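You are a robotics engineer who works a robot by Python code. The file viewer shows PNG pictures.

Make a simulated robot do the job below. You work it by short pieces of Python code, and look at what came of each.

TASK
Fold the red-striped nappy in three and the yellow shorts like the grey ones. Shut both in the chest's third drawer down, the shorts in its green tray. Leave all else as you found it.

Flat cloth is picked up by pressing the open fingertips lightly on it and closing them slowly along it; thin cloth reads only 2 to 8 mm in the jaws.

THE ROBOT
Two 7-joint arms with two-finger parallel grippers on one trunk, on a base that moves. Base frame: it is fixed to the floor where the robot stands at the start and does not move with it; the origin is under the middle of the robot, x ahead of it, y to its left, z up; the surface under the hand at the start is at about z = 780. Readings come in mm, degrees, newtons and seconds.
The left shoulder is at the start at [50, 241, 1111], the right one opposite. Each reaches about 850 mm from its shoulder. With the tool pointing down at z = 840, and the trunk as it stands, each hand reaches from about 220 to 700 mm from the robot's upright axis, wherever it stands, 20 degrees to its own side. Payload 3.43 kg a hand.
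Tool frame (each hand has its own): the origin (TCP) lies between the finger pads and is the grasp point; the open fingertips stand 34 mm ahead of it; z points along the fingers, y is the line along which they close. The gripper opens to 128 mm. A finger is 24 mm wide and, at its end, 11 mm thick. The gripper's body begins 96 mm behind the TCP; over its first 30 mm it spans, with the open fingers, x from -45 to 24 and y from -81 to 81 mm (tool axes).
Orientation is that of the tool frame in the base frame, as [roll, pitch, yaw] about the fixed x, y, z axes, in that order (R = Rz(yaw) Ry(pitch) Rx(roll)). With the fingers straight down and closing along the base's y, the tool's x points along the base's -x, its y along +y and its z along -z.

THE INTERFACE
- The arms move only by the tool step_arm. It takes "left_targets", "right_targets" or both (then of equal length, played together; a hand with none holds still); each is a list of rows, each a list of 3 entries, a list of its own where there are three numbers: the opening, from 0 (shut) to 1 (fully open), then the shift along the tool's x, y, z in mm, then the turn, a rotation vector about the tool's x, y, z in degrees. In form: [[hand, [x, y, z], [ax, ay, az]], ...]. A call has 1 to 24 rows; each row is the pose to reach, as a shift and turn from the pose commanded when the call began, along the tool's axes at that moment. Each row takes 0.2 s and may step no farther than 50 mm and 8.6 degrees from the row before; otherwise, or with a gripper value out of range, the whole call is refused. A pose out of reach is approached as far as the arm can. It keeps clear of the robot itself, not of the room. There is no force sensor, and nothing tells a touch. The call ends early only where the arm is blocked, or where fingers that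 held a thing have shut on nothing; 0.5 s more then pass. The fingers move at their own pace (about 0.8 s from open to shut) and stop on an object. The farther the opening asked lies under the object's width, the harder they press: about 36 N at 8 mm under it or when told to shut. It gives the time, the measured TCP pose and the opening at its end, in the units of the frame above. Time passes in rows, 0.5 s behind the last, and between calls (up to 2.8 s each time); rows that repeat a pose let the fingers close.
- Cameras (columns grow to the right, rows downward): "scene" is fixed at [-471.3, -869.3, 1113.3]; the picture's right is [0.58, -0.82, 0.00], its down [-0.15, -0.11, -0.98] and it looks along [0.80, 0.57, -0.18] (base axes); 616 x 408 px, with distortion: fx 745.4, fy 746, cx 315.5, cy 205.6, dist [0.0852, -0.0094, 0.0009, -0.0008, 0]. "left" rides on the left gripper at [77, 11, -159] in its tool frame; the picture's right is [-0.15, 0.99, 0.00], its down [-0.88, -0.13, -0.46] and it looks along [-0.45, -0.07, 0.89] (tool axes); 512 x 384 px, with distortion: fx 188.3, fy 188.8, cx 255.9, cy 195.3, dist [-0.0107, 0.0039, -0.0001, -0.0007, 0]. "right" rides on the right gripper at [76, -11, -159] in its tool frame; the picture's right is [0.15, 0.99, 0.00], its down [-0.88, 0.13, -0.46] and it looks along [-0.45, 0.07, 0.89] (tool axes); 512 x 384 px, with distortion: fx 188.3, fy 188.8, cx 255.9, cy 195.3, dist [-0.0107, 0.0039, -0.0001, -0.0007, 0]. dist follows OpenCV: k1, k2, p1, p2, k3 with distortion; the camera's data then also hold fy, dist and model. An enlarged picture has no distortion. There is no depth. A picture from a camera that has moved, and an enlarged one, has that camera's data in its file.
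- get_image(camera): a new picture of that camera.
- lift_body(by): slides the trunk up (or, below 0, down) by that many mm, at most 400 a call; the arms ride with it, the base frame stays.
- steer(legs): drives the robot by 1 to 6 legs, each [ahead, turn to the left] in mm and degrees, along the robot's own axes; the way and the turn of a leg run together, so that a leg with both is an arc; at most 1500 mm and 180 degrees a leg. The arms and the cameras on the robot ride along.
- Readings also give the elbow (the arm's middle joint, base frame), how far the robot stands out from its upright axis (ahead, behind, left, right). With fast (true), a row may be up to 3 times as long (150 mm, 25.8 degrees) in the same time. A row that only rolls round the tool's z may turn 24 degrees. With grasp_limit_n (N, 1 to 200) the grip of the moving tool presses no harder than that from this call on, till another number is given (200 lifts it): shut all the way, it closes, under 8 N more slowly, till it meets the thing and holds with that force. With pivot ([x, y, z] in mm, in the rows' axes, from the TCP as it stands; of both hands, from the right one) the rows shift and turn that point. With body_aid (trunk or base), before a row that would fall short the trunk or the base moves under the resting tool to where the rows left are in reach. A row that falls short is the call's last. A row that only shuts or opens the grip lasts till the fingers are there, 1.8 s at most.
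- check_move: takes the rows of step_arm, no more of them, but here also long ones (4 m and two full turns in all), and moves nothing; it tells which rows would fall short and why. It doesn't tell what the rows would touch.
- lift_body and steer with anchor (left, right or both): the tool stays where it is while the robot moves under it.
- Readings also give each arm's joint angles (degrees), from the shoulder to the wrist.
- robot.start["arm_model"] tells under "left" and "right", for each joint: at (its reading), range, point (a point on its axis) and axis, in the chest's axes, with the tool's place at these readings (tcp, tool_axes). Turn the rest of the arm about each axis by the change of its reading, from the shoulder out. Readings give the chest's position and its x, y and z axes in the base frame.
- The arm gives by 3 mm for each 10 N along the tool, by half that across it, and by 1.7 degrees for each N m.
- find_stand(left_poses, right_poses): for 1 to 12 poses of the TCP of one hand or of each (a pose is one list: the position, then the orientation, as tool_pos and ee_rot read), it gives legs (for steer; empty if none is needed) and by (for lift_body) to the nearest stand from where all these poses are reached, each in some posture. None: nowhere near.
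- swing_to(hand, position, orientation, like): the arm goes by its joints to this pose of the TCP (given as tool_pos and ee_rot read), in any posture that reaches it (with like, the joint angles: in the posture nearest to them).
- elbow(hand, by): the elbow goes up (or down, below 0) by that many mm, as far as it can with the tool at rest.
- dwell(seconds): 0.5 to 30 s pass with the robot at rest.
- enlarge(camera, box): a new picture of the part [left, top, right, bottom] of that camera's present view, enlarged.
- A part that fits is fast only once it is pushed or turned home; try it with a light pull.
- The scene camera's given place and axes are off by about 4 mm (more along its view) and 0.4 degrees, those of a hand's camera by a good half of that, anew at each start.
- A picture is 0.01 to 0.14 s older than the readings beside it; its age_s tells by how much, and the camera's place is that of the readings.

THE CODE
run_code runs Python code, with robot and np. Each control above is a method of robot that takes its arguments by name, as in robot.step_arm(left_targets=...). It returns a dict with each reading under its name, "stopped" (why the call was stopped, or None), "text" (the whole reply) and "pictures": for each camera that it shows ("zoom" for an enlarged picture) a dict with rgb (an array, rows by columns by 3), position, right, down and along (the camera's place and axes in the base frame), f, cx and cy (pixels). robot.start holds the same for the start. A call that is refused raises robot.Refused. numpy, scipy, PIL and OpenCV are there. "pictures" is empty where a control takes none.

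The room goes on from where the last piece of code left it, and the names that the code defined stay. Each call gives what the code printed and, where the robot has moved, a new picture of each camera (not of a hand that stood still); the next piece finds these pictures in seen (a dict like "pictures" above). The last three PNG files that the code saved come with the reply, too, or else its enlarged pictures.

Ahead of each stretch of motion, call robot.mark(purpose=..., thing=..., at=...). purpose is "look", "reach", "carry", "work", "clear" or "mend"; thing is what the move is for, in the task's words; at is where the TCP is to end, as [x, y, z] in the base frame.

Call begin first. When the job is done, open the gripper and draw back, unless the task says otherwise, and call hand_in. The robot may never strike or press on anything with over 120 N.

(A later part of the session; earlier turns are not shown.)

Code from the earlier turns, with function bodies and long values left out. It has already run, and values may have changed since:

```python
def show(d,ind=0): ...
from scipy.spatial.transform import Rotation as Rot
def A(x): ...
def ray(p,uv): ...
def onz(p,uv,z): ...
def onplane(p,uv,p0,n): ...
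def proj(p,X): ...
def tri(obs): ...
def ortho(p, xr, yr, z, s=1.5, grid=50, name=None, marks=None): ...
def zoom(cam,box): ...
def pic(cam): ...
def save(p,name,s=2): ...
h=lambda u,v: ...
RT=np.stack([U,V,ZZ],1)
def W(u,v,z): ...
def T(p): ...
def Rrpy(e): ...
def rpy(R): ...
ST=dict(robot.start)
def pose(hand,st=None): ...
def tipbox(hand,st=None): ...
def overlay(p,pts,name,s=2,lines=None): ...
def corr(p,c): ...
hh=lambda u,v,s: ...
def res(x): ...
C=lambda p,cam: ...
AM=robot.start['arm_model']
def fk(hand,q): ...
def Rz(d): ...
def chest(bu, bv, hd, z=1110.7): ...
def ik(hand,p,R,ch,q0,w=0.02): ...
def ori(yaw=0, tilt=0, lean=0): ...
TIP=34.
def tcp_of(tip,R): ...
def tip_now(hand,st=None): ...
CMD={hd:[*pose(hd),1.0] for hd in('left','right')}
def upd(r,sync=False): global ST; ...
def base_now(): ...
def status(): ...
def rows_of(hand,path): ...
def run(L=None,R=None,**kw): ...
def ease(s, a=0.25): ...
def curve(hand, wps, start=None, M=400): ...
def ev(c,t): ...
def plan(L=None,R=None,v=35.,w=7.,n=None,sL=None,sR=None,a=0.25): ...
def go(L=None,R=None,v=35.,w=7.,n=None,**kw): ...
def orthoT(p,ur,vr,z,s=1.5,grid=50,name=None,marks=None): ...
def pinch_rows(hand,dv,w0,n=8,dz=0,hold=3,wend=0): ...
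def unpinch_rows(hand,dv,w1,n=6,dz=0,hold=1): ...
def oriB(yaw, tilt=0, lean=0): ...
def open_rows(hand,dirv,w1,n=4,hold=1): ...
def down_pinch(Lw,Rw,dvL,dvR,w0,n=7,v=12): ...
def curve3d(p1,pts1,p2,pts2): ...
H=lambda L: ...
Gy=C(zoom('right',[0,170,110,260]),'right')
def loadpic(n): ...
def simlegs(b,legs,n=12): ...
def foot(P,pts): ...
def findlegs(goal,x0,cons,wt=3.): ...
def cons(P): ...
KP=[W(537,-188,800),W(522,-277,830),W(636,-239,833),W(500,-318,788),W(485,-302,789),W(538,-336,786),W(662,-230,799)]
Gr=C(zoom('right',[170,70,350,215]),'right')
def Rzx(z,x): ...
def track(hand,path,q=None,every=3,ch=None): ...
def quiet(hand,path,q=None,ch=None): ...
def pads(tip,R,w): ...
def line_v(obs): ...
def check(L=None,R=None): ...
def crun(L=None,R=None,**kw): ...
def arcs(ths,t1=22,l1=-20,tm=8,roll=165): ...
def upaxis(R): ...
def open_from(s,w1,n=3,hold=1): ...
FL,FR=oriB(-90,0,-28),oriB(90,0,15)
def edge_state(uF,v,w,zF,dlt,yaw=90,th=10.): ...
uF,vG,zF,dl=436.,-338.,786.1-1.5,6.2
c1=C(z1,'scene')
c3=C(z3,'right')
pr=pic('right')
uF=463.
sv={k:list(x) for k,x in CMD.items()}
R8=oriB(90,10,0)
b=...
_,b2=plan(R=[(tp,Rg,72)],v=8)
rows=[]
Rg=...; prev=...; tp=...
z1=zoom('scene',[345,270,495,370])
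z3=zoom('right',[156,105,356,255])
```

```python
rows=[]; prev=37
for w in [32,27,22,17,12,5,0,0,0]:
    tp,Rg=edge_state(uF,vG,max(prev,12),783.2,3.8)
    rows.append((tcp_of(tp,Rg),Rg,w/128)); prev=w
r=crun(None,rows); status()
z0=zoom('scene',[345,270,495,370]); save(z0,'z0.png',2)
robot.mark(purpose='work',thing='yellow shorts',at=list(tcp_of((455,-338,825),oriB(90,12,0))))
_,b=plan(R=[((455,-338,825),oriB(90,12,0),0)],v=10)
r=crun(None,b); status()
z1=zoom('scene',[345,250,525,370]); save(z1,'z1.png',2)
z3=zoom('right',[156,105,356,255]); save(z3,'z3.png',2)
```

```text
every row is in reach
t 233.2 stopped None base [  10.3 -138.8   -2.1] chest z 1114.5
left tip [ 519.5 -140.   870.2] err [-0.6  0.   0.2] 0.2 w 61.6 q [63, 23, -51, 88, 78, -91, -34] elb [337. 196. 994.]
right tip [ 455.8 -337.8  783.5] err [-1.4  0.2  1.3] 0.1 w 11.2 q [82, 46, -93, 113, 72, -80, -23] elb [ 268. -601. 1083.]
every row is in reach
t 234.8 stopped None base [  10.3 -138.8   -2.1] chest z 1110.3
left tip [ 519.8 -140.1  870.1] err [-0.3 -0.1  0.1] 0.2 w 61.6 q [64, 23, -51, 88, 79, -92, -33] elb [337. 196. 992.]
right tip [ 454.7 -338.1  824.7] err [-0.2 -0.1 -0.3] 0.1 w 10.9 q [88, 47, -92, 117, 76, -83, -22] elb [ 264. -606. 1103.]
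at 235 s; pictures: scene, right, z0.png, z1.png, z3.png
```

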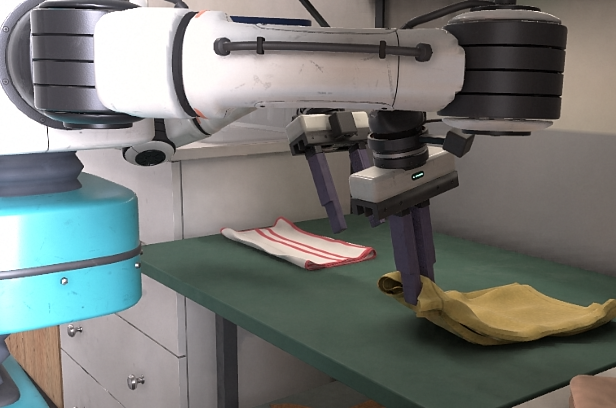

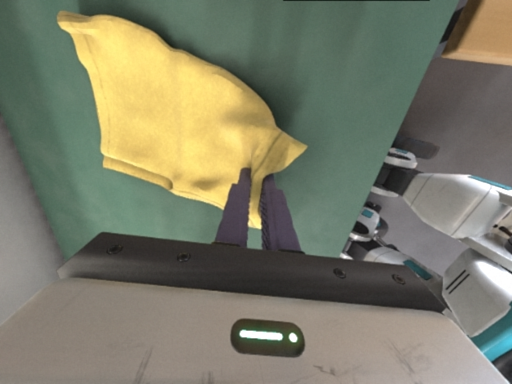

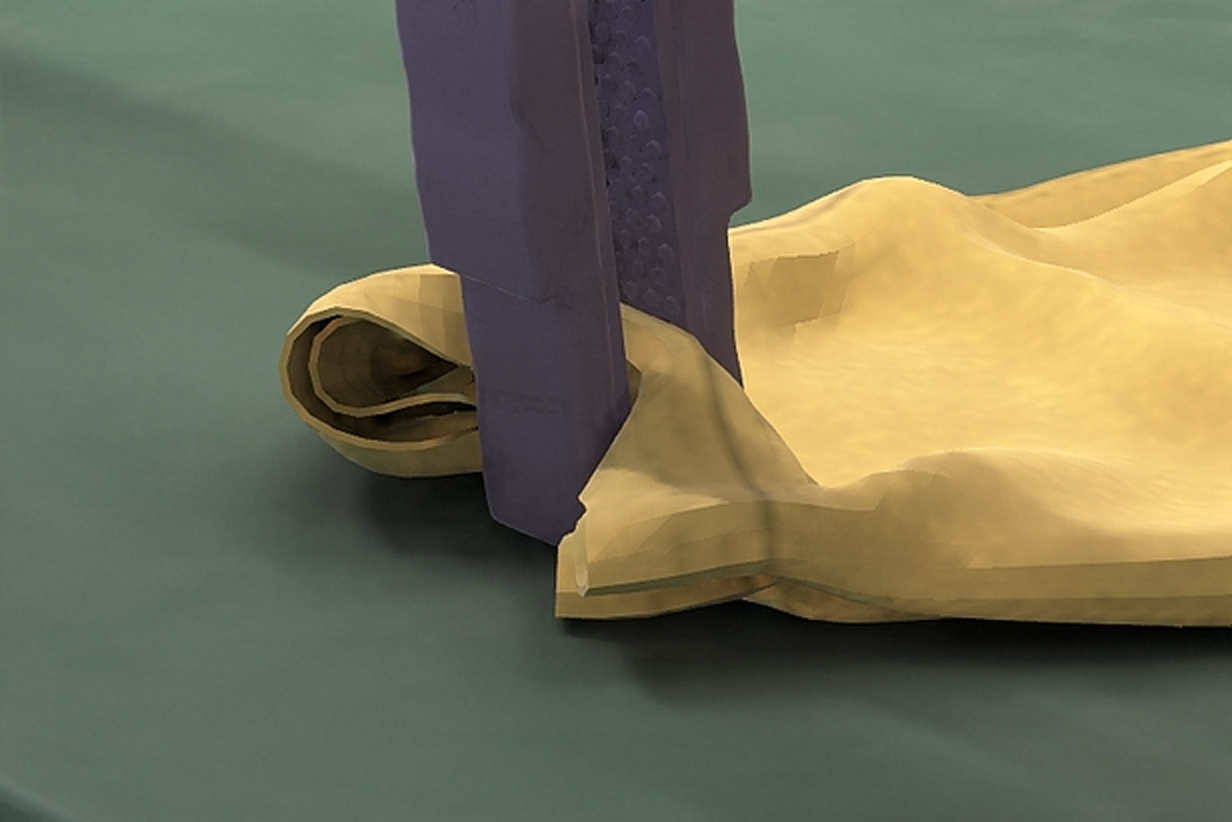

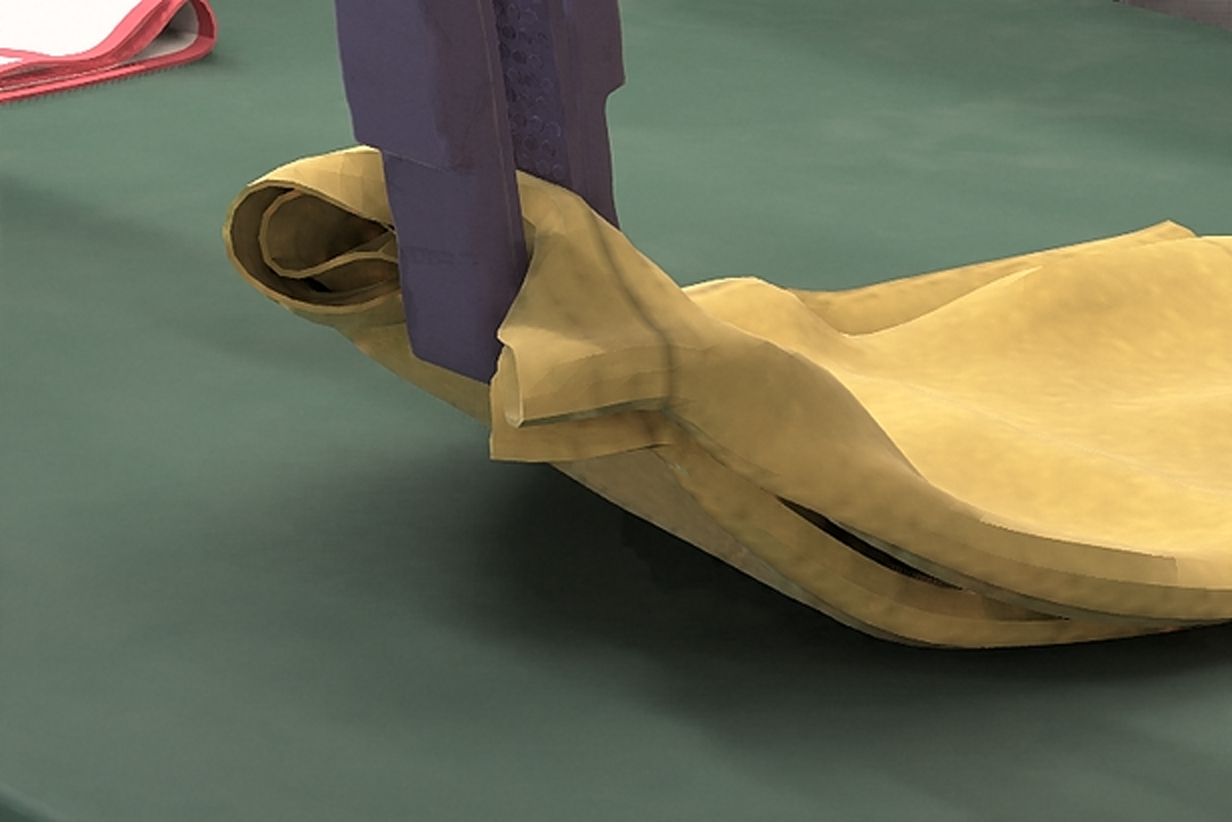

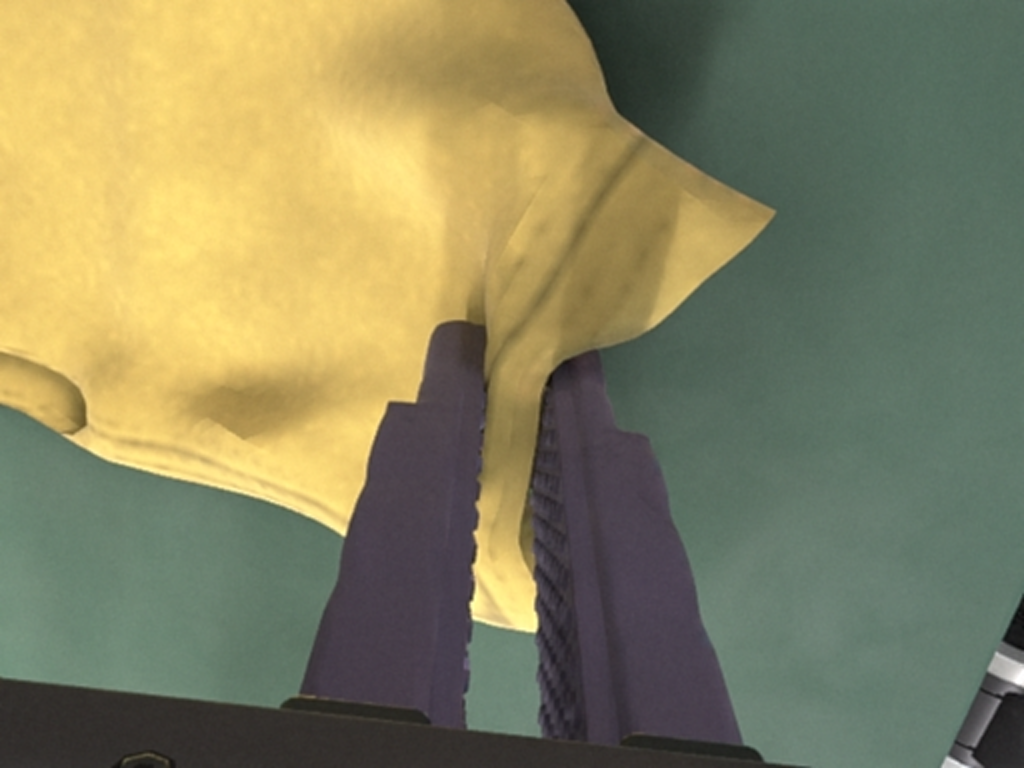

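```python
print(AM['right']['range']); print(AM['left']['range'])
ch=(A(ST['chest position']),A(ST['chest axes']).T)
for u in (440,470,500,540,580):
    q=A(ST['right_joint angles']); out=[]
    for t in (10,0,-10,-20,-30,-40,-50):
        Rr=oriB(90,t,0); q,e,el=ik('right',tcp_of((u,-338,805),Rr),Rr,ch,q); out.append((t,round(e)))
        if e<2: best=(t,q.round().astype(int).tolist(),el.round())
    print(u,out,best)
```

```text
[[-66.0, 170.0], [-23.0, 147.0], [-147.0, 147.0], [2.0, 144.0], [-164.0, 164.0], [-115.0, 115.0], [-172.0, 172.0]]
[[-66.0, 170.0], [-23.0, 147.0], [-147.0, 147.0], [2.0, 144.0], [-164.0, 164.0], [-115.0, 115.0], [-172.0, 172.0]]
440 [(10, 0), (0, 0), (-10, 0), (-20, 0), (-30, 0), (-40, 0), (-50, 10)] (-40, [83, 16, -96, 47, 110, -114, -59], array([ 346., -462., 1069.]))
470 [(10, 0), (0, 0), (-10, 0), (-20, 0), (-30, 0), (-40, 0), (-50, 29)] (-40, [86, 4, -118, 23, 125, -114, -74], array([ 357., -398., 1079.]))
500 [(10, 0), (0, 0), (-10, 0), (-20, 0), (-30, 0), (-40, 18), (-50, 49)] (-30, [83, 11, -91, 35, 100, -111, -66], array([ 352., -434., 1075.]))
540 [(10, 0), (0, 0), (-10, 0), (-20, 0), (-30, 16), (-40, 47), (-50, 77)] (-20, [85, 12, -90, 39, 96, -104, -65], array([ 352., -443., 1083.]))
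580 [(10, 0), (0, 0), (-10, 0), (-20, 12), (-30, 44), (-40, 76), (-50, 106)] (-10, [86, 14, -89, 43, 92, -96, -63], array([ 350., -453., 1088.]))
at 235 s; pictures: none, as the robot has not moved
```

```python
wp=[((410,-338,865),oriB(90,6,0),0),((325,-338,885),oriB(90,-3,0),0)]
robot.mark(purpose='work',thing='yellow shorts',at=list(tcp_of(wp[-1][0],wp[-1][1])))
_,b=plan(R=wp,v=18)
track('right',b)
r=crun(None,b); status()
z1=zoom('scene',[270,220,540,400]); save(z1,'z1.png',2)
pr=pic('right'); orthoT(C(pr,'right'),(280,620),(-520,-220),790,s=2.5,grid=50,name='o.png')
```

```text
right 0 0 [89, 47, -92, 117, 77, -83, -22] [ 264. -607. 1104.]
right 3 0 [92, 48, -89, 119, 85, -89, -21] [ 260. -610. 1118.]
right 6 0 [94, 50, -87, 124, 94, -93, -18] [ 253. -617. 1127.]
right 9 0 [95, 52, -86, 129, 100, -95, -14] [ 246. -622. 1130.]
right 10 0 [95, 52, -86, 129, 100, -95, -14] [ 245. -623. 1130.]
every row is in reach
t 237.3 stopped None base [  10.3 -138.8   -2.1] chest z 1111.0
left tip [ 519.7 -140.   869.9] err [-0.4 -0.  -0.1] 0.2 w 61.6 q [63, 23, -51, 88, 79, -91, -33] elb [337. 196. 992.]
right tip [ 324.7 -337.8  885.1] err [-0.2  0.1  0.1] 0.2 w 10.9 q [95, 52, -86, 129, 100, -95, -14] elb [ 245. -623. 1130.]
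at 237 s; pictures: scene, right, z1.png, o.png
```

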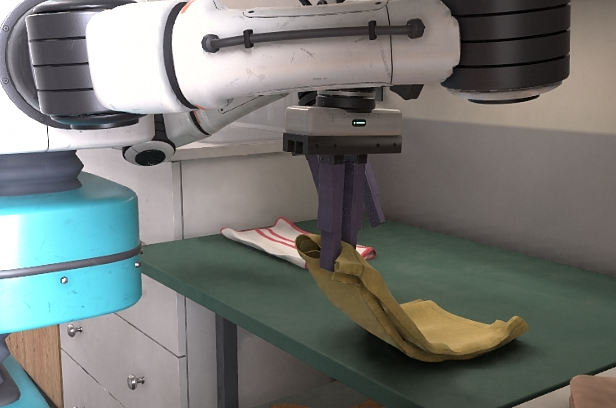

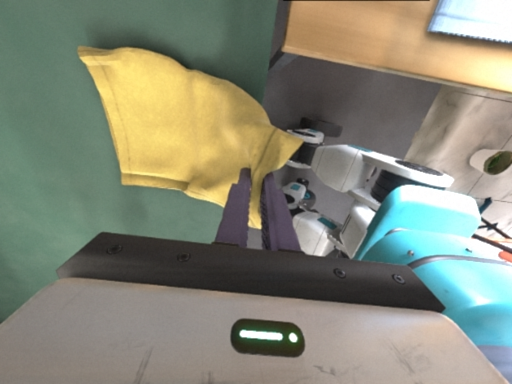

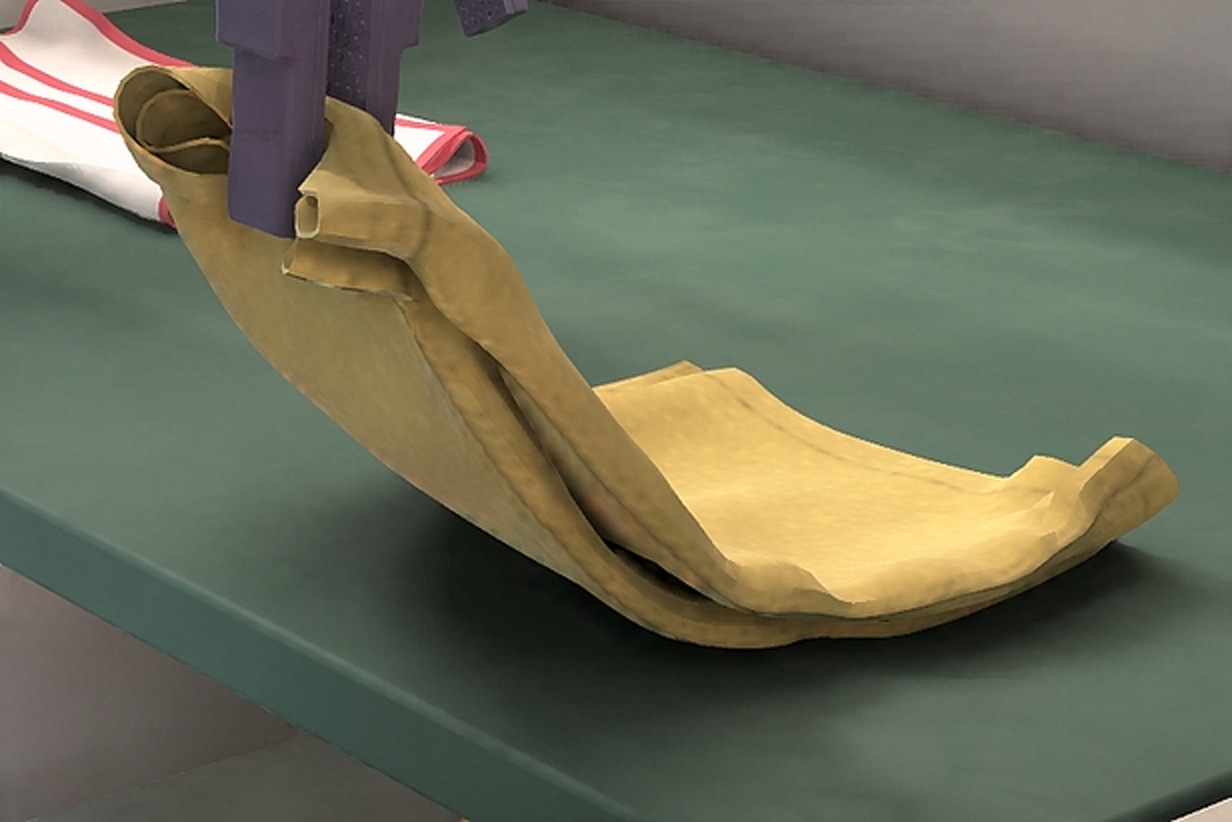

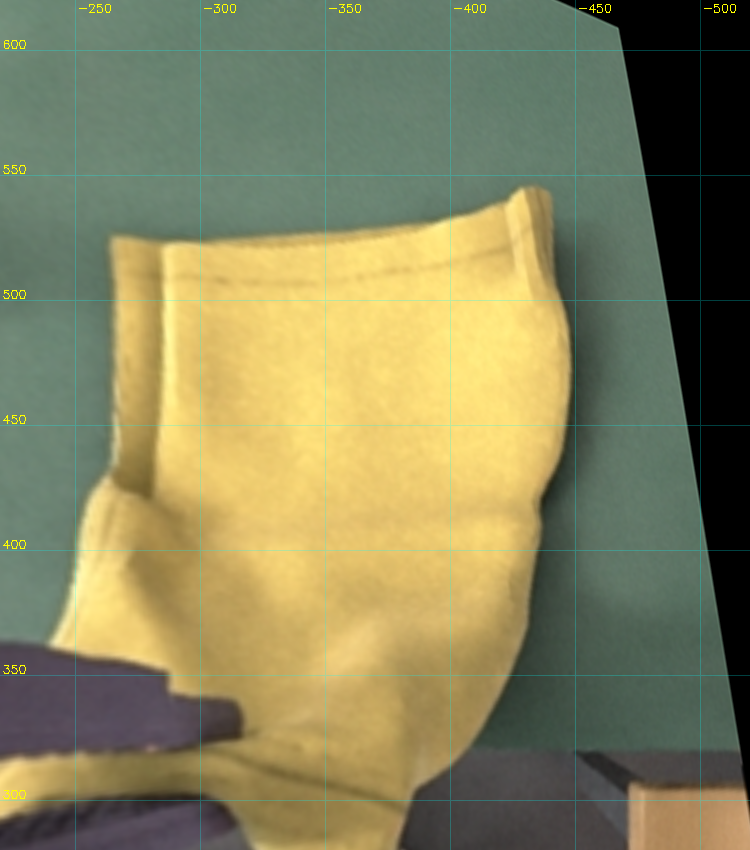

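```python
def oy(yaw,t): return RT@Rz(yaw)@RT.T@oriB(90,t,0)
wp=[((378,-331,902),oy(2,-14),0),((440,-324,897),oy(4,-24),0),((489,-320,864),oy(5,-28),0),((508,-318,828),oy(5,-28),0),((511,-318,808),oy(5,-28),0)]
robot.mark(purpose='work',thing='yellow shorts',at=list(tcp_of(wp[-1][0],wp[-1][1])))
_,b=plan(R=wp,v=16)
track('right',b)
r=crun(None,b); status()
z1=zoom('scene',[330,250,555,400]); save(z1,'z1.png',2)
pr=pic('right'); orthoT(C(pr,'right'),(340,620),(-500,-200),800,s=2.5,grid=50,name='o.png')
```

```text
right 0 0 [95, 51, -86, 129, 101, -95, -14] [ 246. -622. 1130.]
right 3 0 [95, 48, -86, 121, 104, -98, -19] [ 259. -610. 1132.]
right 6 0 [95, 41, -86, 104, 108, -103, -29] [ 287. -580. 1132.]
right 9 0 [93, 31, -88, 84, 109, -109, -40] [ 317. -538. 1127.]
right 12 0 [92, 21, -90, 63, 107, -113, -51] [ 340. -489. 1121.]
right 15 0 [89, 12, -92, 45, 104, -113, -62] [ 353. -442. 1106.]
right 18 0 [86, 7, -94, 34, 102, -110, -69] [ 356. -414. 1089.]
right 21 0 [85, 6, -95, 32, 101, -110, -70] [ 356. -407. 1082.]
every row is in reach
t 242.2 stopped None base [  10.3 -138.8   -2.1] chest z 1110.3
left tip [ 519.7 -140.   870. ] err [-0.4 -0.  -0. ] 0.2 w 61.6 q [63, 23, -51, 88, 79, -92, -33] elb [337. 196. 992.]
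right tip [ 510.5 -318.   807.8] err [-0.6 -0.1 -0.1] 0.2 w 10.9 q [87, 6, -103, 33, 109, -107, -71] elb [ 357. -409. 1092.]
at 242 s; pictures: scene, right, z1.png, o.png
```

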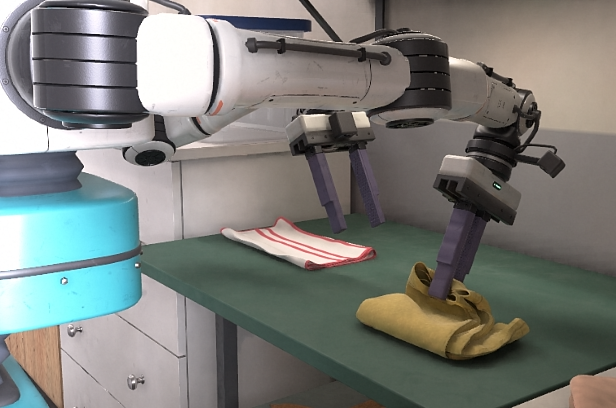

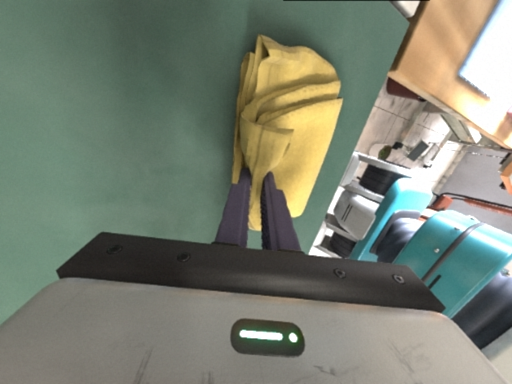

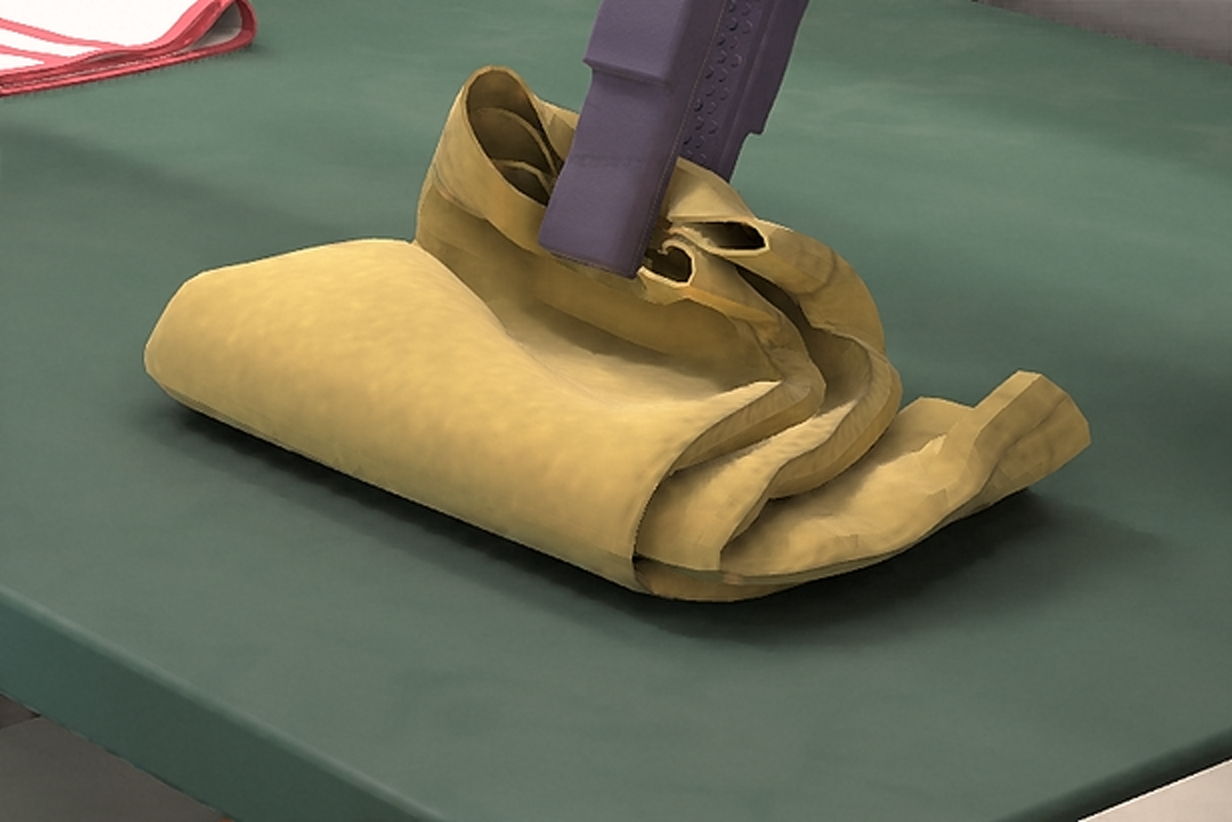

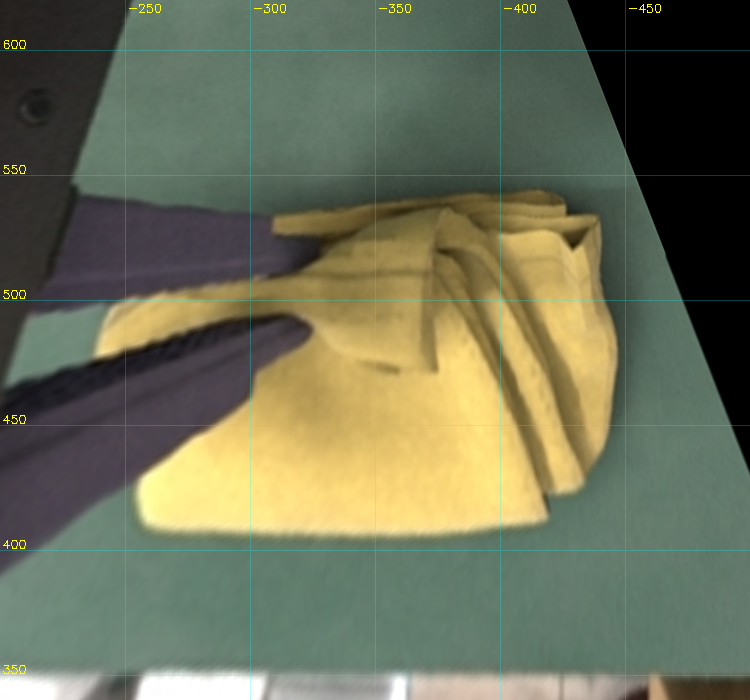

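```python
def near_state(N,yaw,t,w,wcmd=None):
    R=oy(yaw,t); c=T(R[:,1]); c=c*np.sign(c[0])
    return (tcp_of(A(N)+c*w/2,R),R,(w if wcmd is None else wcmd)/128)
seqs=[((505.5,-318.4,810.6),-25,11,26),((505.5,-318.4,811),-19,26,44),((507,-318.3,812),-12,44,62),((512,-318,814),-5,62,70),((520,-317,817),0,70,70),((530,-316,819),4,70,70),((541,-315,819),6,70,70),((552,-314,817),7,70,70),((563,-313,813),8,70,70),((572,-312.4,810),8,70,70),((578,-312,809),8,70,70)]
rows=[near_state(N,5,t,w,wc) for N,t,w,wc in seqs]
robot.mark(purpose='work',thing='yellow shorts',at=list(rows[-1][0]))
r=crun(None,rows); status()
z1=zoom('scene',[345,250,600,400]); save(z1,'z1.png',2)
pr=pic('right'); orthoT(C(pr,'right'),(360,640),(-500,-200),798,s=2.5,grid=50,name='o.png')
```

```text
every row is in reach
t 245.0 stopped None base [  10.3 -138.8   -2.1] chest z 1110.0
left tip [ 519.6 -140.1  870. ] err [-0.5 -0.1 -0. ] 0.2 w 61.6 q [64, 23, -51, 88, 79, -92, -33] elb [337. 196. 991.]
right tip [ 611.8 -308.6  814.1] err [-0.5  0.5  0.3] 0.4 w 70.2 q [95, 21, -105, 66, 95, -74, -53] elb [ 339. -490. 1130.]
at 245 s; pictures: scene, right, z1.png, o.png
```

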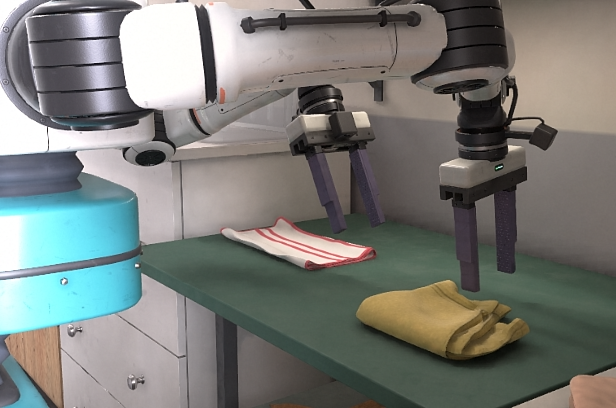

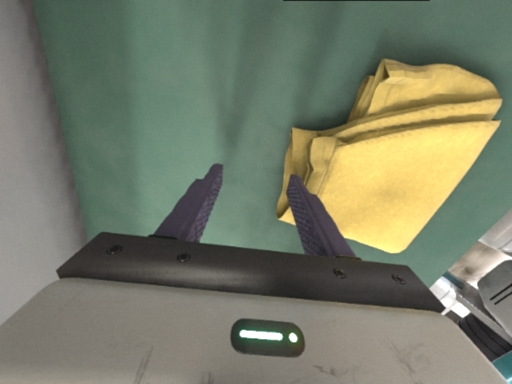

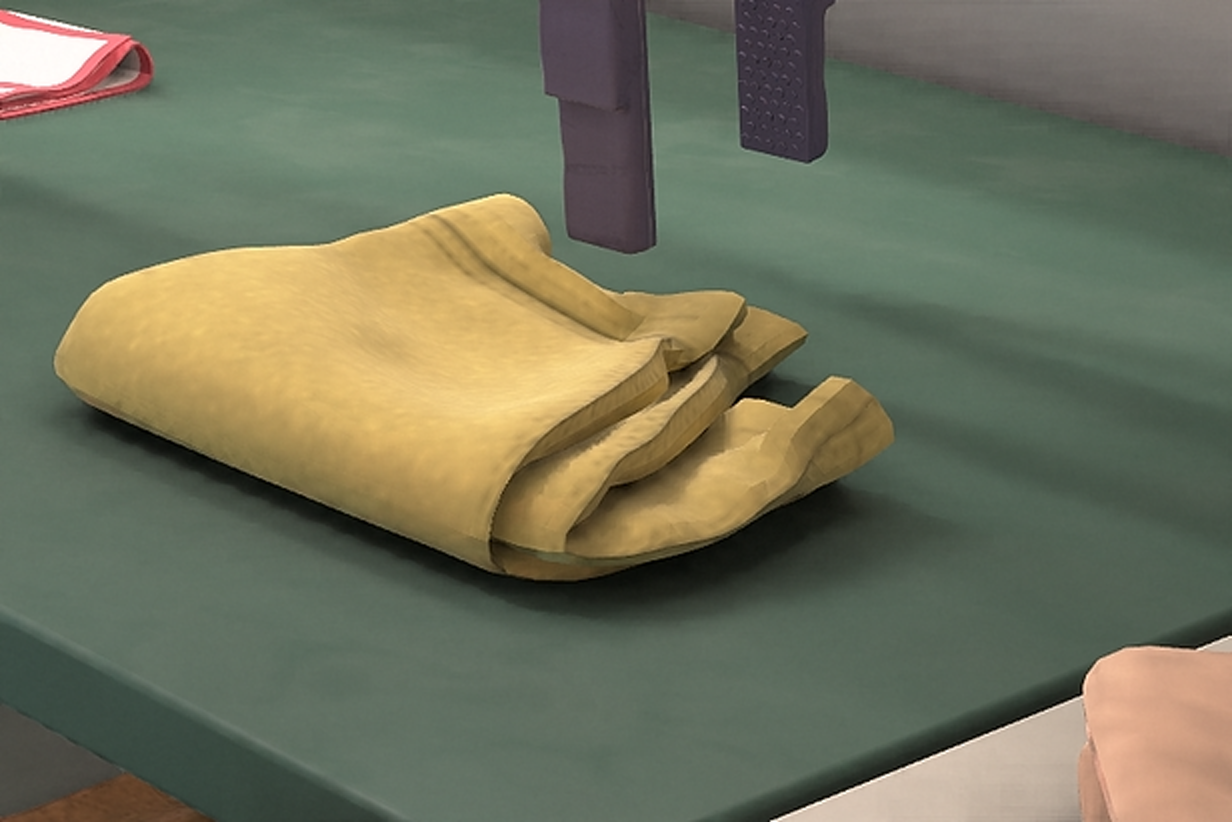

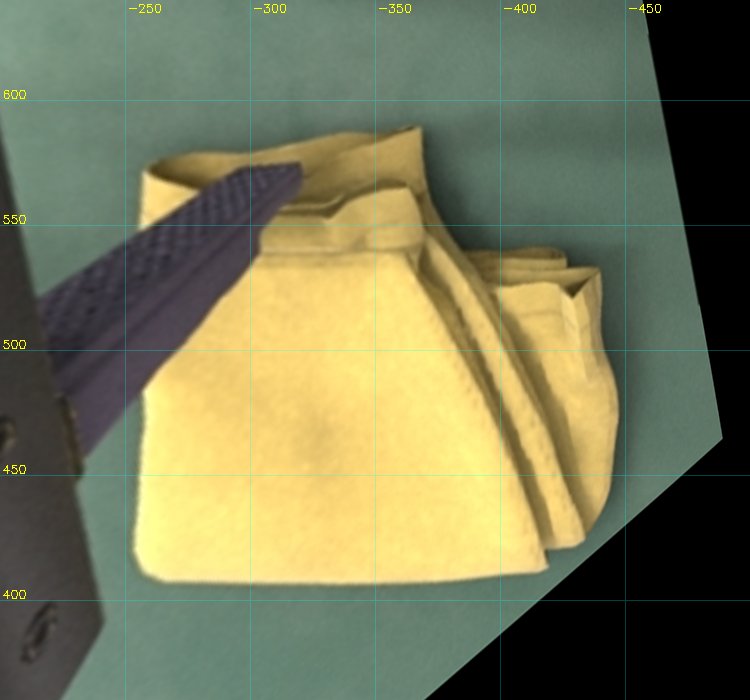

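```python
for nm in ['Gr','Gy','Gz','G1','G2']:
    g=globals()[nm]
    if isinstance(g,dict): print(nm,g['rgb'].shape,T(g['position']).round(),round(g['f']))
save(Gr,'g1.png',2); save(Gy,'g2.png',2)
z3=zoom('right',[250,40,510,260]); save(z3,'z3.png',2)
```

```text
Gr (384, 512, 3) [ 476. -687. 1056.] 497
Gy (384, 512, 3) [ 393. -201. 1141.] 801
Gz (384, 512, 3) [ 399. -432. 1145.] 424
G1 (384, 512, 3) [ 418. -374. 1148.] 534
G2 (384, 512, 3) [ 348.  105. 1186.] 534
at 245 s; pictures: g1.png, g2.png, z3.png
```

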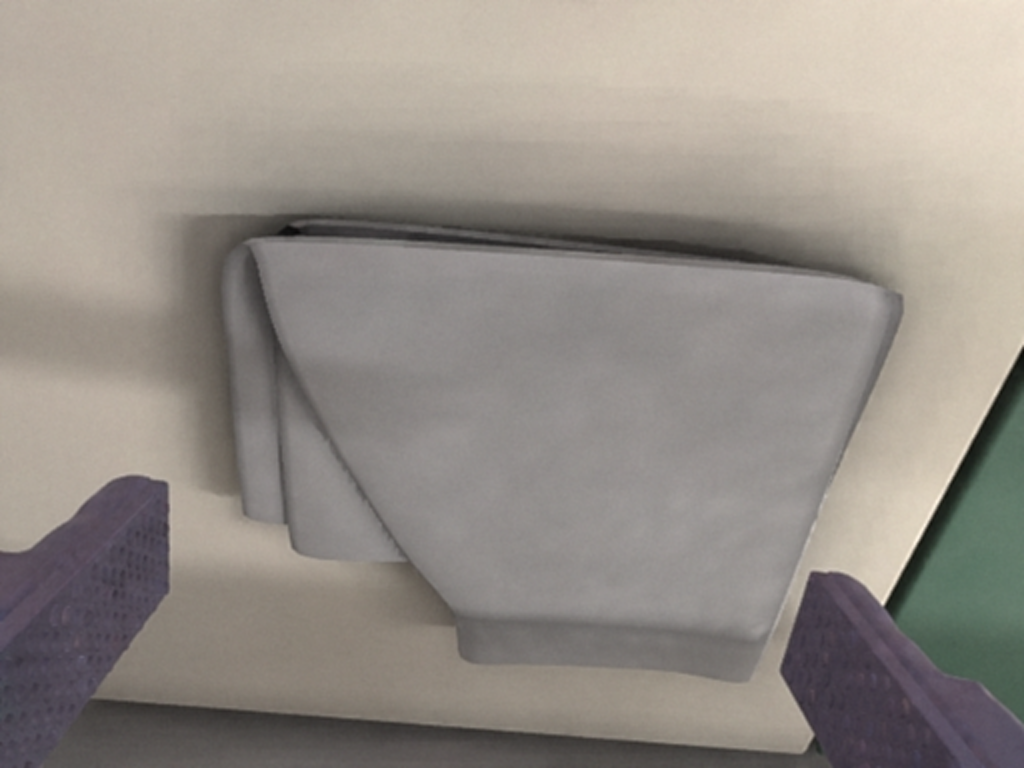

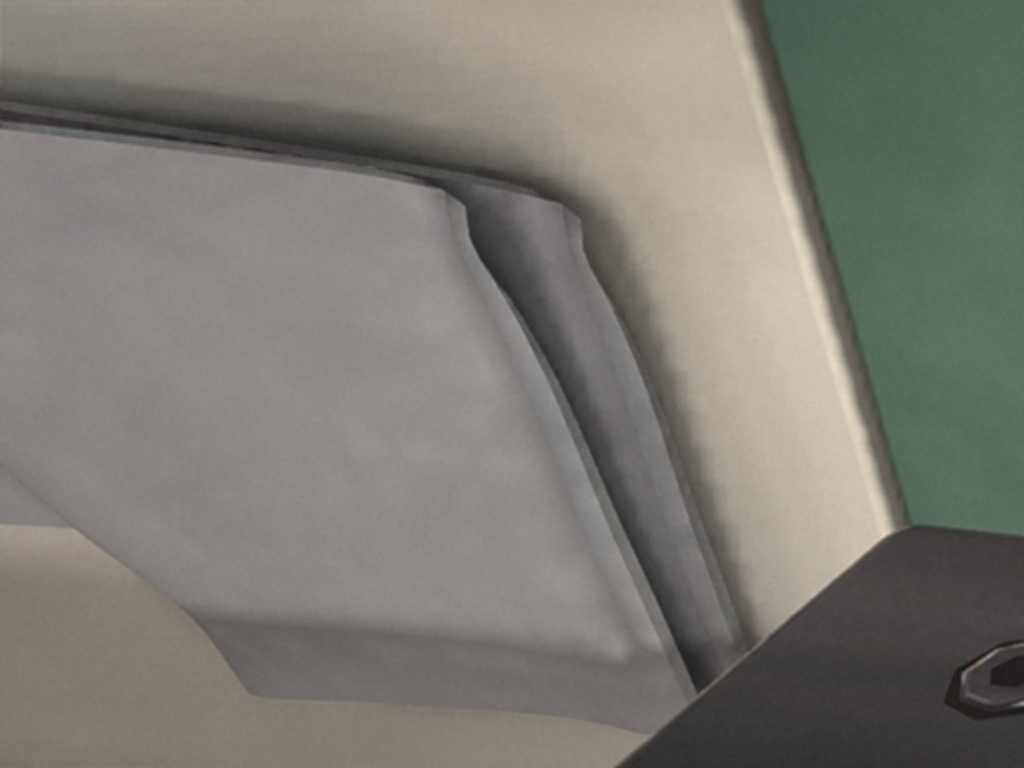

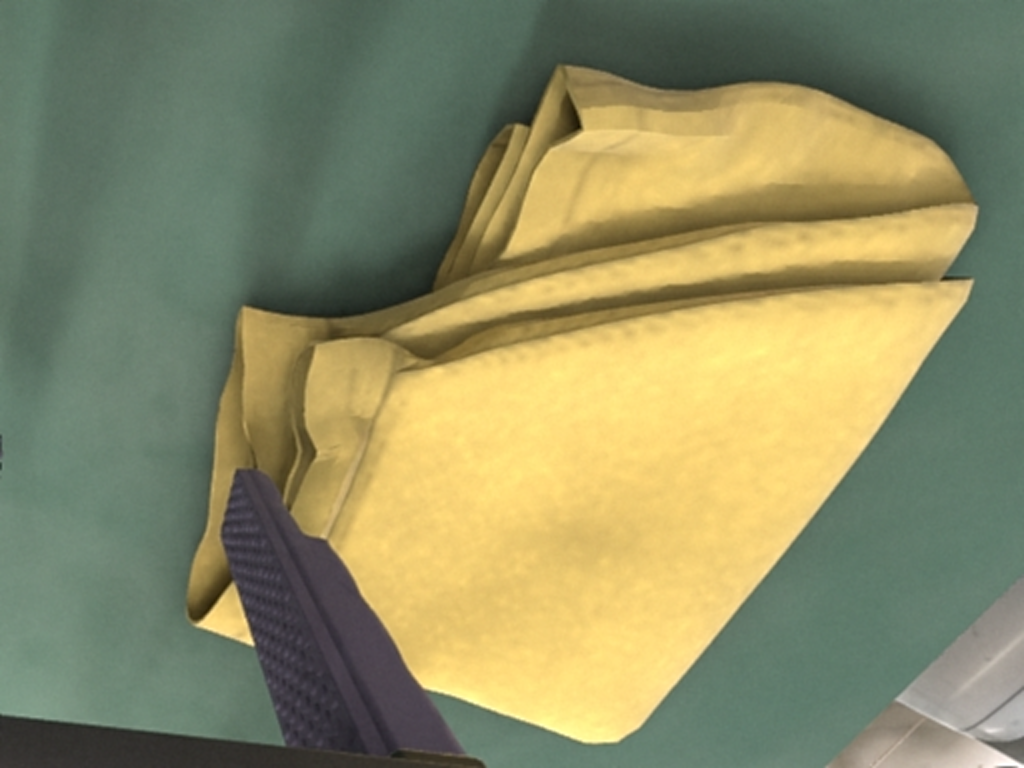

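```python
zk=zoom('scene',[105,362,165,402]); save(zk,'zk.png',2)
ck=C(zk,'scene')
print(type(KP), T(KP['position']).round() if isinstance(KP,dict) else KP)
print({k:v for k,v in ST.items() if 'stand' in k or 'out' in k or 'ahead' in k})
print(ST['text'])
if isinstance(KP,dict): save(KP,'kp.png',2)
```

```text
<class 'list'> [array([ 448.37667692, -350.24470816,  800.        ]), array([ 405.63396659, -429.73722802,  830.        ]), array([ 525.7992319 , -430.29311839,  833.        ]), array([ 371.65020787, -461.51936362,  788.        ]), array([ 362.57186155, -441.55480431,  789.        ]), array([ 401.87316459, -490.75244226,  786.        ]), array([ 553.31221603, -430.10416365,  799.        ])]
{"right joints allow a turn about the tool's z of": [220.0, -110.0], 'stands out': [660.0, 280.0, 420.0, 410.0]}
clock: 245.0
left_tool_pos: [452.3, -284.1, 900.0]
left_ee_rot: [179.8, 28.0, 71.3]
left_gripper_width: 61.6
left_joint angles: [63.5, 23.4, -50.8, 88.5, 78.8, -91.5, -33.4]
left_elbow: [382.0, 78.0, 991.0]
right_tool_pos: [476.2, -487.3, 847.8]
right_ee_rot: [-172.3, -0.2, -103.5]
right_gripper_width: 70.2
right_joint angles: [94.8, 21.3, -104.7, 66.0, 94.7, -74.0, -53.2]
right_elbow: [164.0, -573.0, 1130.0]
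right joints allow a turn about the tool's z of: [220.0, -110.0]
trunk travel left (down, up): [-282.0, 119.0]
robot x, y, heading: [-34.8, -134.8, -20.8]
stands out: [660.0, 280.0, 420.0, 410.0]
chest position: [-37.8, -135.6, 1110.0]
chest axes: [[0.9334, -0.3588, 0.0], [0.3588, 0.9334, 0.0], [0.0, 0.0, 1.0]]
at 245 s; pictures: zk.png
```

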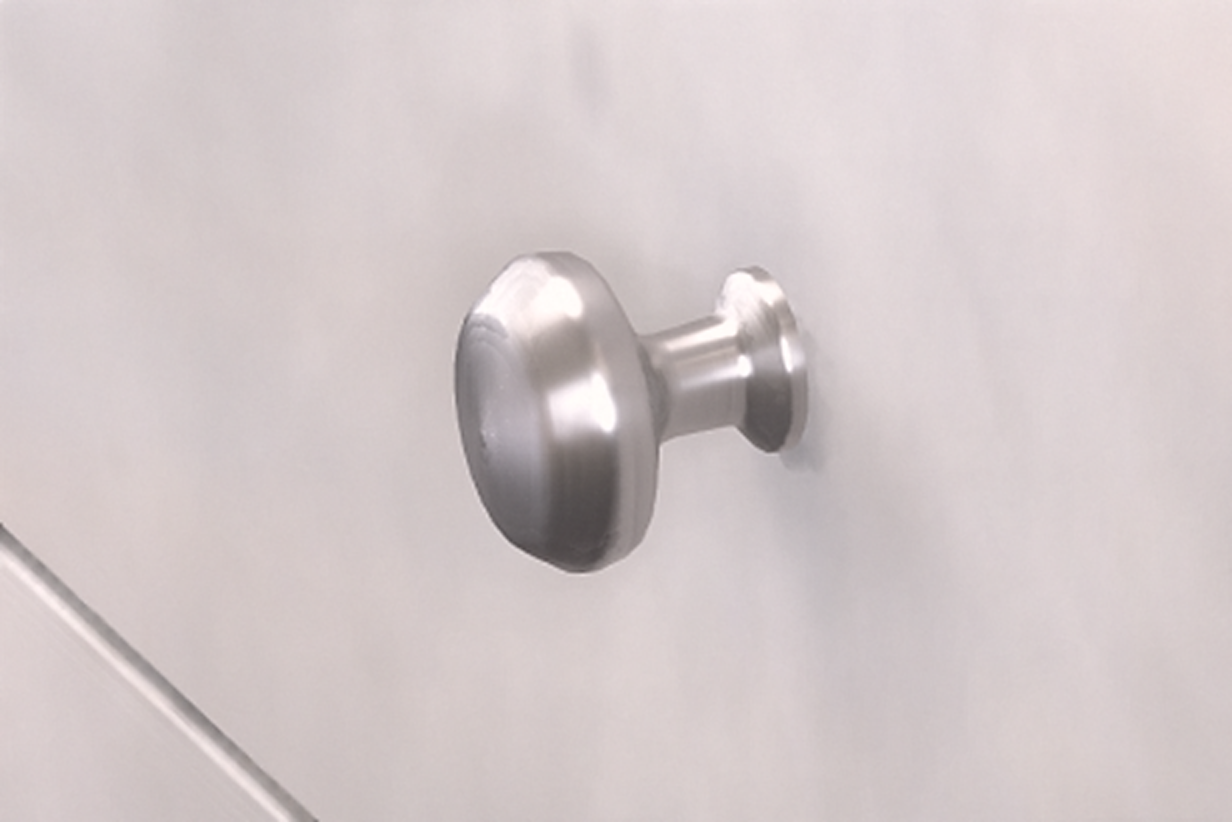

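```python
def Rknob(al,ph,sg):
    a,p=np.radians([al,ph]); d=A([0,np.sin(p),-np.cos(p)]); U_=A([1.,0,0])
    return Rzx(np.sin(a)*U_+np.cos(a)*d, sg*(np.cos(a)*U_-np.sin(a)*d))
KN=A([423.5,523,423])
b0=base_now(); c0=T(ST['chest position']); print(c0)
lo,hi=A(AM['left']['range']).T
for zc in (990,950,910):
  ch=(W(c0[0],c0[1],zc),A(ST['chest axes']).T)
  for al,ph in [(45,30),(45,50),(55,45),(35,45),(60,60)]:
    for sg in(-1,1):
        Rk=Rknob(al,ph,sg); zt=T(Rk[:,2]); best=None
        q=A([20,40,-30,60,0,0,0.]) if sg<0 else A([20,40,-30,60,0,0,-120.])
        Q=[];E=[];EL=[]
        for du in(0,-100,-200,-300):
            q,e,el=ik('left',tcp_of(KN+zt*12+[du,0,0],Rk),Rk,ch,q); Q.append(q);E.append(round(e));EL.append(el)
        print(zc,al,ph,sg,E,Q[0].round().astype(int).tolist(),Q[-1].round().astype(int).tolist(),EL[0].round(),EL[-1].round())
```

```text
[   7.67057302 -140.56088471 1110.        ]
990 45 30 -1 [0, 0, 0, 0] [-15, 44, -1, 57, 9, -1, 10] [-55, 31, 22, 62, 8, 27, 5] [ 38. 316. 770.] [-131.  271.  825.]
990 45 30 1 [0, 0, 0, 0] [-15, 45, -2, 57, -21, -1, -139] [-51, 23, 35, 62, -22, 29, -156] [ 39. 318. 772.] [-134.  239.  799.]
990 45 50 -1 [0, 0, 0, 0] [-8, 48, -28, 55, -67, -29, 88] [-46, 51, -32, 60, -84, -59, 124] [ 63. 323. 775.] [-57. 339. 838.]
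990 45 50 1 [0, 0, 0, 0] [-4, 52, -41, 55, -61, -34, -88] [-40, 56, -47, 60, -75, -64, -54] [ 78. 334. 788.] [-33. 350. 838.]
990 55 45 -1 [0, 0, 0, 0] [-10, 32, 13, 44, 7, 19, -19] [-43, 26, 22, 42, 10, 50, -14] [ 49. 267. 730.] [-100.  250.  777.]
990 55 45 1 [0, 0, 0, 0] [5, 54, -65, 44, -79, -41, -50] [-28, 52, -71, 42, -78, -74, -33] [103. 339. 796.] [-13. 336. 807.]
990 35 45 -1 [0, 0, 0, 0] [-11, 30, 12, 63, -25, -20, 13] [-46, 10, 41, 75, -31, 10, 10] [ 43. 260. 726.] [-137.  175.  769.]
990 35 45 1 [0, 0, 0, 0] [-6, 52, -30, 63, -31, -32, -120] [-53, 58, -26, 75, -67, -51, -67] [ 73. 338. 792.] [-51. 360. 872.]
990 60 60 -1 [0, 0, 0, 3] [1, 31, 4, 22, 18, 41, -40] [-24, 29, 9, 8, 19, 75, -29] [ 97. 260. 727.] [-17. 256. 736.]
990 60 60 1 [0, 0, 0, 3] [12, 42, -82, 22, -76, -54, -50] [-20, 34, -82, 8, -71, -80, -31] [127. 290. 753.] [-17. 257. 736.]
950 45 30 -1 [0, 0, 0, 0] [-23, 48, 4, 69, 10, -7, 13] [-63, 30, 28, 73, 7, 23, 8] [ 15. 333. 753.] [-154.  270.  816.]
950 45 30 1 [0, 0, 0, 0] [-23, 53, -3, 69, -19, -8, -131] [-58, 22, 37, 73, -26, 24, -149] [ 22. 347. 769.] [-158.  237.  788.]
950 45 50 -1 [0, 0, 0, 0] [-15, 23, 26, 68, -19, -6, -8] [-49, 11, 43, 73, -15, 24, -7] [ 18. 232. 674.] [-148.  178.  741.]
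950 45 50 1 [0, 0, 0, 0] [-14, 56, -27, 68, -53, -33, -101] [-55, 59, -31, 73, -76, -63, -59] [ 50. 351. 770.] [-50. 364. 840.]
950 55 45 -1 [0, 0, 0, 0] [-18, 32, 19, 60, 0, 10, -12] [-51, 22, 32, 58, 3, 42, -10] [ 13. 270. 697.] [-138.  235.  760.]
950 55 45 1 [0, 0, 0, 0] [-5, 62, -51, 60, -74, -38, -61] [-39, 61, -60, 58, -79, -75, -39] [ 76. 365. 790.] [-17. 365. 815.]
950 35 45 -1 [0, 0, 0, 0] [-17, 36, 9, 74, -17, -28, 13] [-54, 12, 39, 85, -26, 4, 12] [ 21. 286. 707.] [-164.  185.  761.]
950 35 45 1 [0, 0, 0, 0] [-10, 61, -31, 74, -22, -37, -121] [-58, 69, -33, 85, -58, -60, -65] [ 67. 364. 789.] [-14. 388. 873.]
950 60 60 -1 [0, 0, 0, 0] [-12, 28, 21, 48, 5, 26, -36] [-43, 23, 30, 43, 8, 58, -28] [ 35. 250. 681.] [-106.  235.  731.]
950 60 60 1 [0, 0, 0, 0] [2, 55, -63, 48, -78, -51, -65] [-30, 51, -68, 43, -77, -84, -47] [ 93. 343. 760.] [-22. 333. 767.]
910 45 30 -1 [0, 0, 0, 0] [-31, 52, 9, 78, 13, -12, 14] [-65, 22, 41, 82, -29, 22, 38] [ -1. 348. 738.] [-177.  237.  777.]
910 45 30 1 [0, 0, 0, 0] [-32, 60, 0, 78, -15, -13, -127] [-65, 22, 41, 83, -29, 22, -142] [ 14. 370. 768.] [-177.  236.  777.]
910 45 50 -1 [0, 0, 0, 0] [-21, 29, 23, 78, -18, -14, -1] [-55, 10, 44, 83, -16, 19, -1] [ -7. 257. 653.] [-171.  175.  726.]
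910 45 50 1 [0, 0, 0, 0] [-25, 57, -12, 78, -44, -32, -114] [-65, 67, -29, 83, -70, -69, -60] [ 23. 359. 746.] [-31. 385. 840.]
910 55 45 -1 [0, 0, 0, 0] [-24, 34, 21, 71, -3, 3, -5] [-58, 20, 37, 70, 0, 37, -5] [-13. 280. 671.] [-163.  225.  745.]
910 55 45 1 [0, 0, 0, 0] [-15, 69, -40, 71, -68, -37, -68] [-49, 68, -53, 70, -77, -78, -42] [ 61. 383. 785.] [-11. 384. 816.]
910 35 45 -1 [0, 0, 0, 0] [-22, 40, 11, 83, -10, -34, 11] [-62, 14, 39, 94, -19, -1, 11] [  6. 305. 686.] [-184.  196.  755.]
910 35 45 1 [0, 0, 0, 0] [-11, 70, -35, 83, -16, -42, -118] [-48, 82, -55, 94, -49, -71, -58] [ 73. 386. 794.] [ 45. 405. 863.]
910 60 60 -1 [0, 0, 0, 0] [-18, 26, 27, 63, -4, 17, -28] [-50, 18, 39, 59, 0, 50, -23] [  4. 245. 643.] [-141.  213.  710.]
910 60 60 1 [0, 0, 0, 0] [-7, 63, -52, 63, -74, -50, -73] [-40, 60, -61, 59, -76, -86, -52] [ 72. 368. 756.] [-22. 363. 774.]
at 245 s; pictures: none, as the robot has not moved
```

```python
Rk=Rknob(50,35,-1); zt=T(Rk[:,2]); print(zt)
pre=KN-zt*150+[0,0,105]; print(pre)
Rm1=Rot.from_matrix(FL)*Rot.from_rotvec(0.35*(Rot.from_matrix(FL).inv()*Rot.from_matrix(Rk)).as_rotvec())
Rm2=Rot.from_matrix(FL)*Rot.from_rotvec(0.75*(Rot.from_matrix(FL).inv()*Rot.from_matrix(Rk)).as_rotvec())
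Lw=[((400,110,880),Rm1.as_matrix(),62),((275,370,820),Rm2.as_matrix(),62),(pre,Rk,62)]
Rw=[((580,-316,858),oy(4,7),70),((500,-332,868),oy(2,7),70),((430,-342,855),oy(0,7),70)]
a,b=plan(L=Lw,R=Rw,v=46,w=8)
print(len(a)); track('left',a,every=2)
for p,R,o in a[::2]: print(T(p+R[:,2]*TIP).round(), T(p-R[:,2]*110).round(), T(p+R@A([77,11,-159])).round())
check(a,b)
```

```text
[ 0.76604444  0.36868783 -0.52654078]
[308.59333353 467.69682603 606.98111768]
24
left 0 0 [63, 24, -51, 89, 79, -92, -33] [336. 199. 991.]
left 2 0 [61, 30, -49, 98, 78, -91, -29] [321. 228. 987.]
left 4 0 [56, 41, -45, 112, 78, -90, -22] [284. 283. 984.]
left 6 0 [45, 60, -37, 129, 79, -83, -16] [ 206.  356. 1006.]
left 8 0 [37, 94, -39, 141, 83, -56, -13] [  85.  408. 1129.]
left 9 8 [40, 110, -49, 143, 86, -42, -18] [  30.  397. 1188.]
left 10 16 [39, 123, -59, 143, 93, -27, -29] [ -11.  371. 1236.]
left 11 17 [27, 136, -65, 143, 121, -6, -62] [ -10.  331. 1300.]
left 12 11 [36, 138, -81, 143, 136, -3, -84] [ -49.  324. 1289.]
left 14 0 [56, 143, -106, 138, 129, 0, -91] [-122.  310. 1237.]
left 16 0 [75, 138, -127, 126, 124, 9, -93] [-138.  327. 1155.]
left 18 0 [102, 139, -146, 111, 126, 10, -104] [-143.  318. 1046.]
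left 19 17 [112, 146, -146, 105, 163, 2, -148] [-151.  290. 1000.]
left 20 30 [119, 146, -146, 100, 63, -8, -49] [-136.  289.  974.]
left 21 42 [122, 146, -146, 97, 74, -10, -61] [-128.  289.  961.]
left 22 50 [125, 146, -146, 95, 79, -12, -66] [-122.  289.  954.]
left 23 52 [125, 146, -146, 94, 80, -13, -68] [-120.  289.  952.]
[ 518. -137.  870.] [518. -69. 998.] [ 528.   22. 1005.]
[ 506. -110.  873.] [ 498.  -43. 1001.] [ 504.   48. 1009.]
[480. -56. 877.] [ 459.    7. 1005.] [ 455.   99. 1014.]
[442.  22. 880.] [ 402.   78. 1006.] [ 383.  167. 1016.]
[403. 104. 880.] [ 343.  149. 1003.] [ 309.  234. 1012.]
[361. 185. 874.] [284. 216. 992.] [ 236.  295. 1000.]
[317. 264. 859.] [226. 280. 970.] [166. 350. 975.]
[280. 345. 833.] [178. 342. 935.] [106. 399. 934.]
[276. 414. 774.] [167. 387. 863.] [ 86. 430. 856.]
[285. 451. 696.] [175. 409. 778.] [ 89. 442. 765.]
[299. 464. 639.] [188. 415. 717.] [101. 442. 702.]
[307. 467. 611.] [197. 415. 687.] [110. 440. 670.]
left hand would fall short: row 10, 11, 12, 13, 14, 15, 16, 17, 20, 21, 22, 23, 24 (row 10: joint 4 at its end (1 is at the shoulder); short by 12.0 mm and 2.0 degrees; another posture of the arm reaches the last pose; with body_aid the robot looks for a place from which the rows are in reach)
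at 245 s; pictures: scene
```

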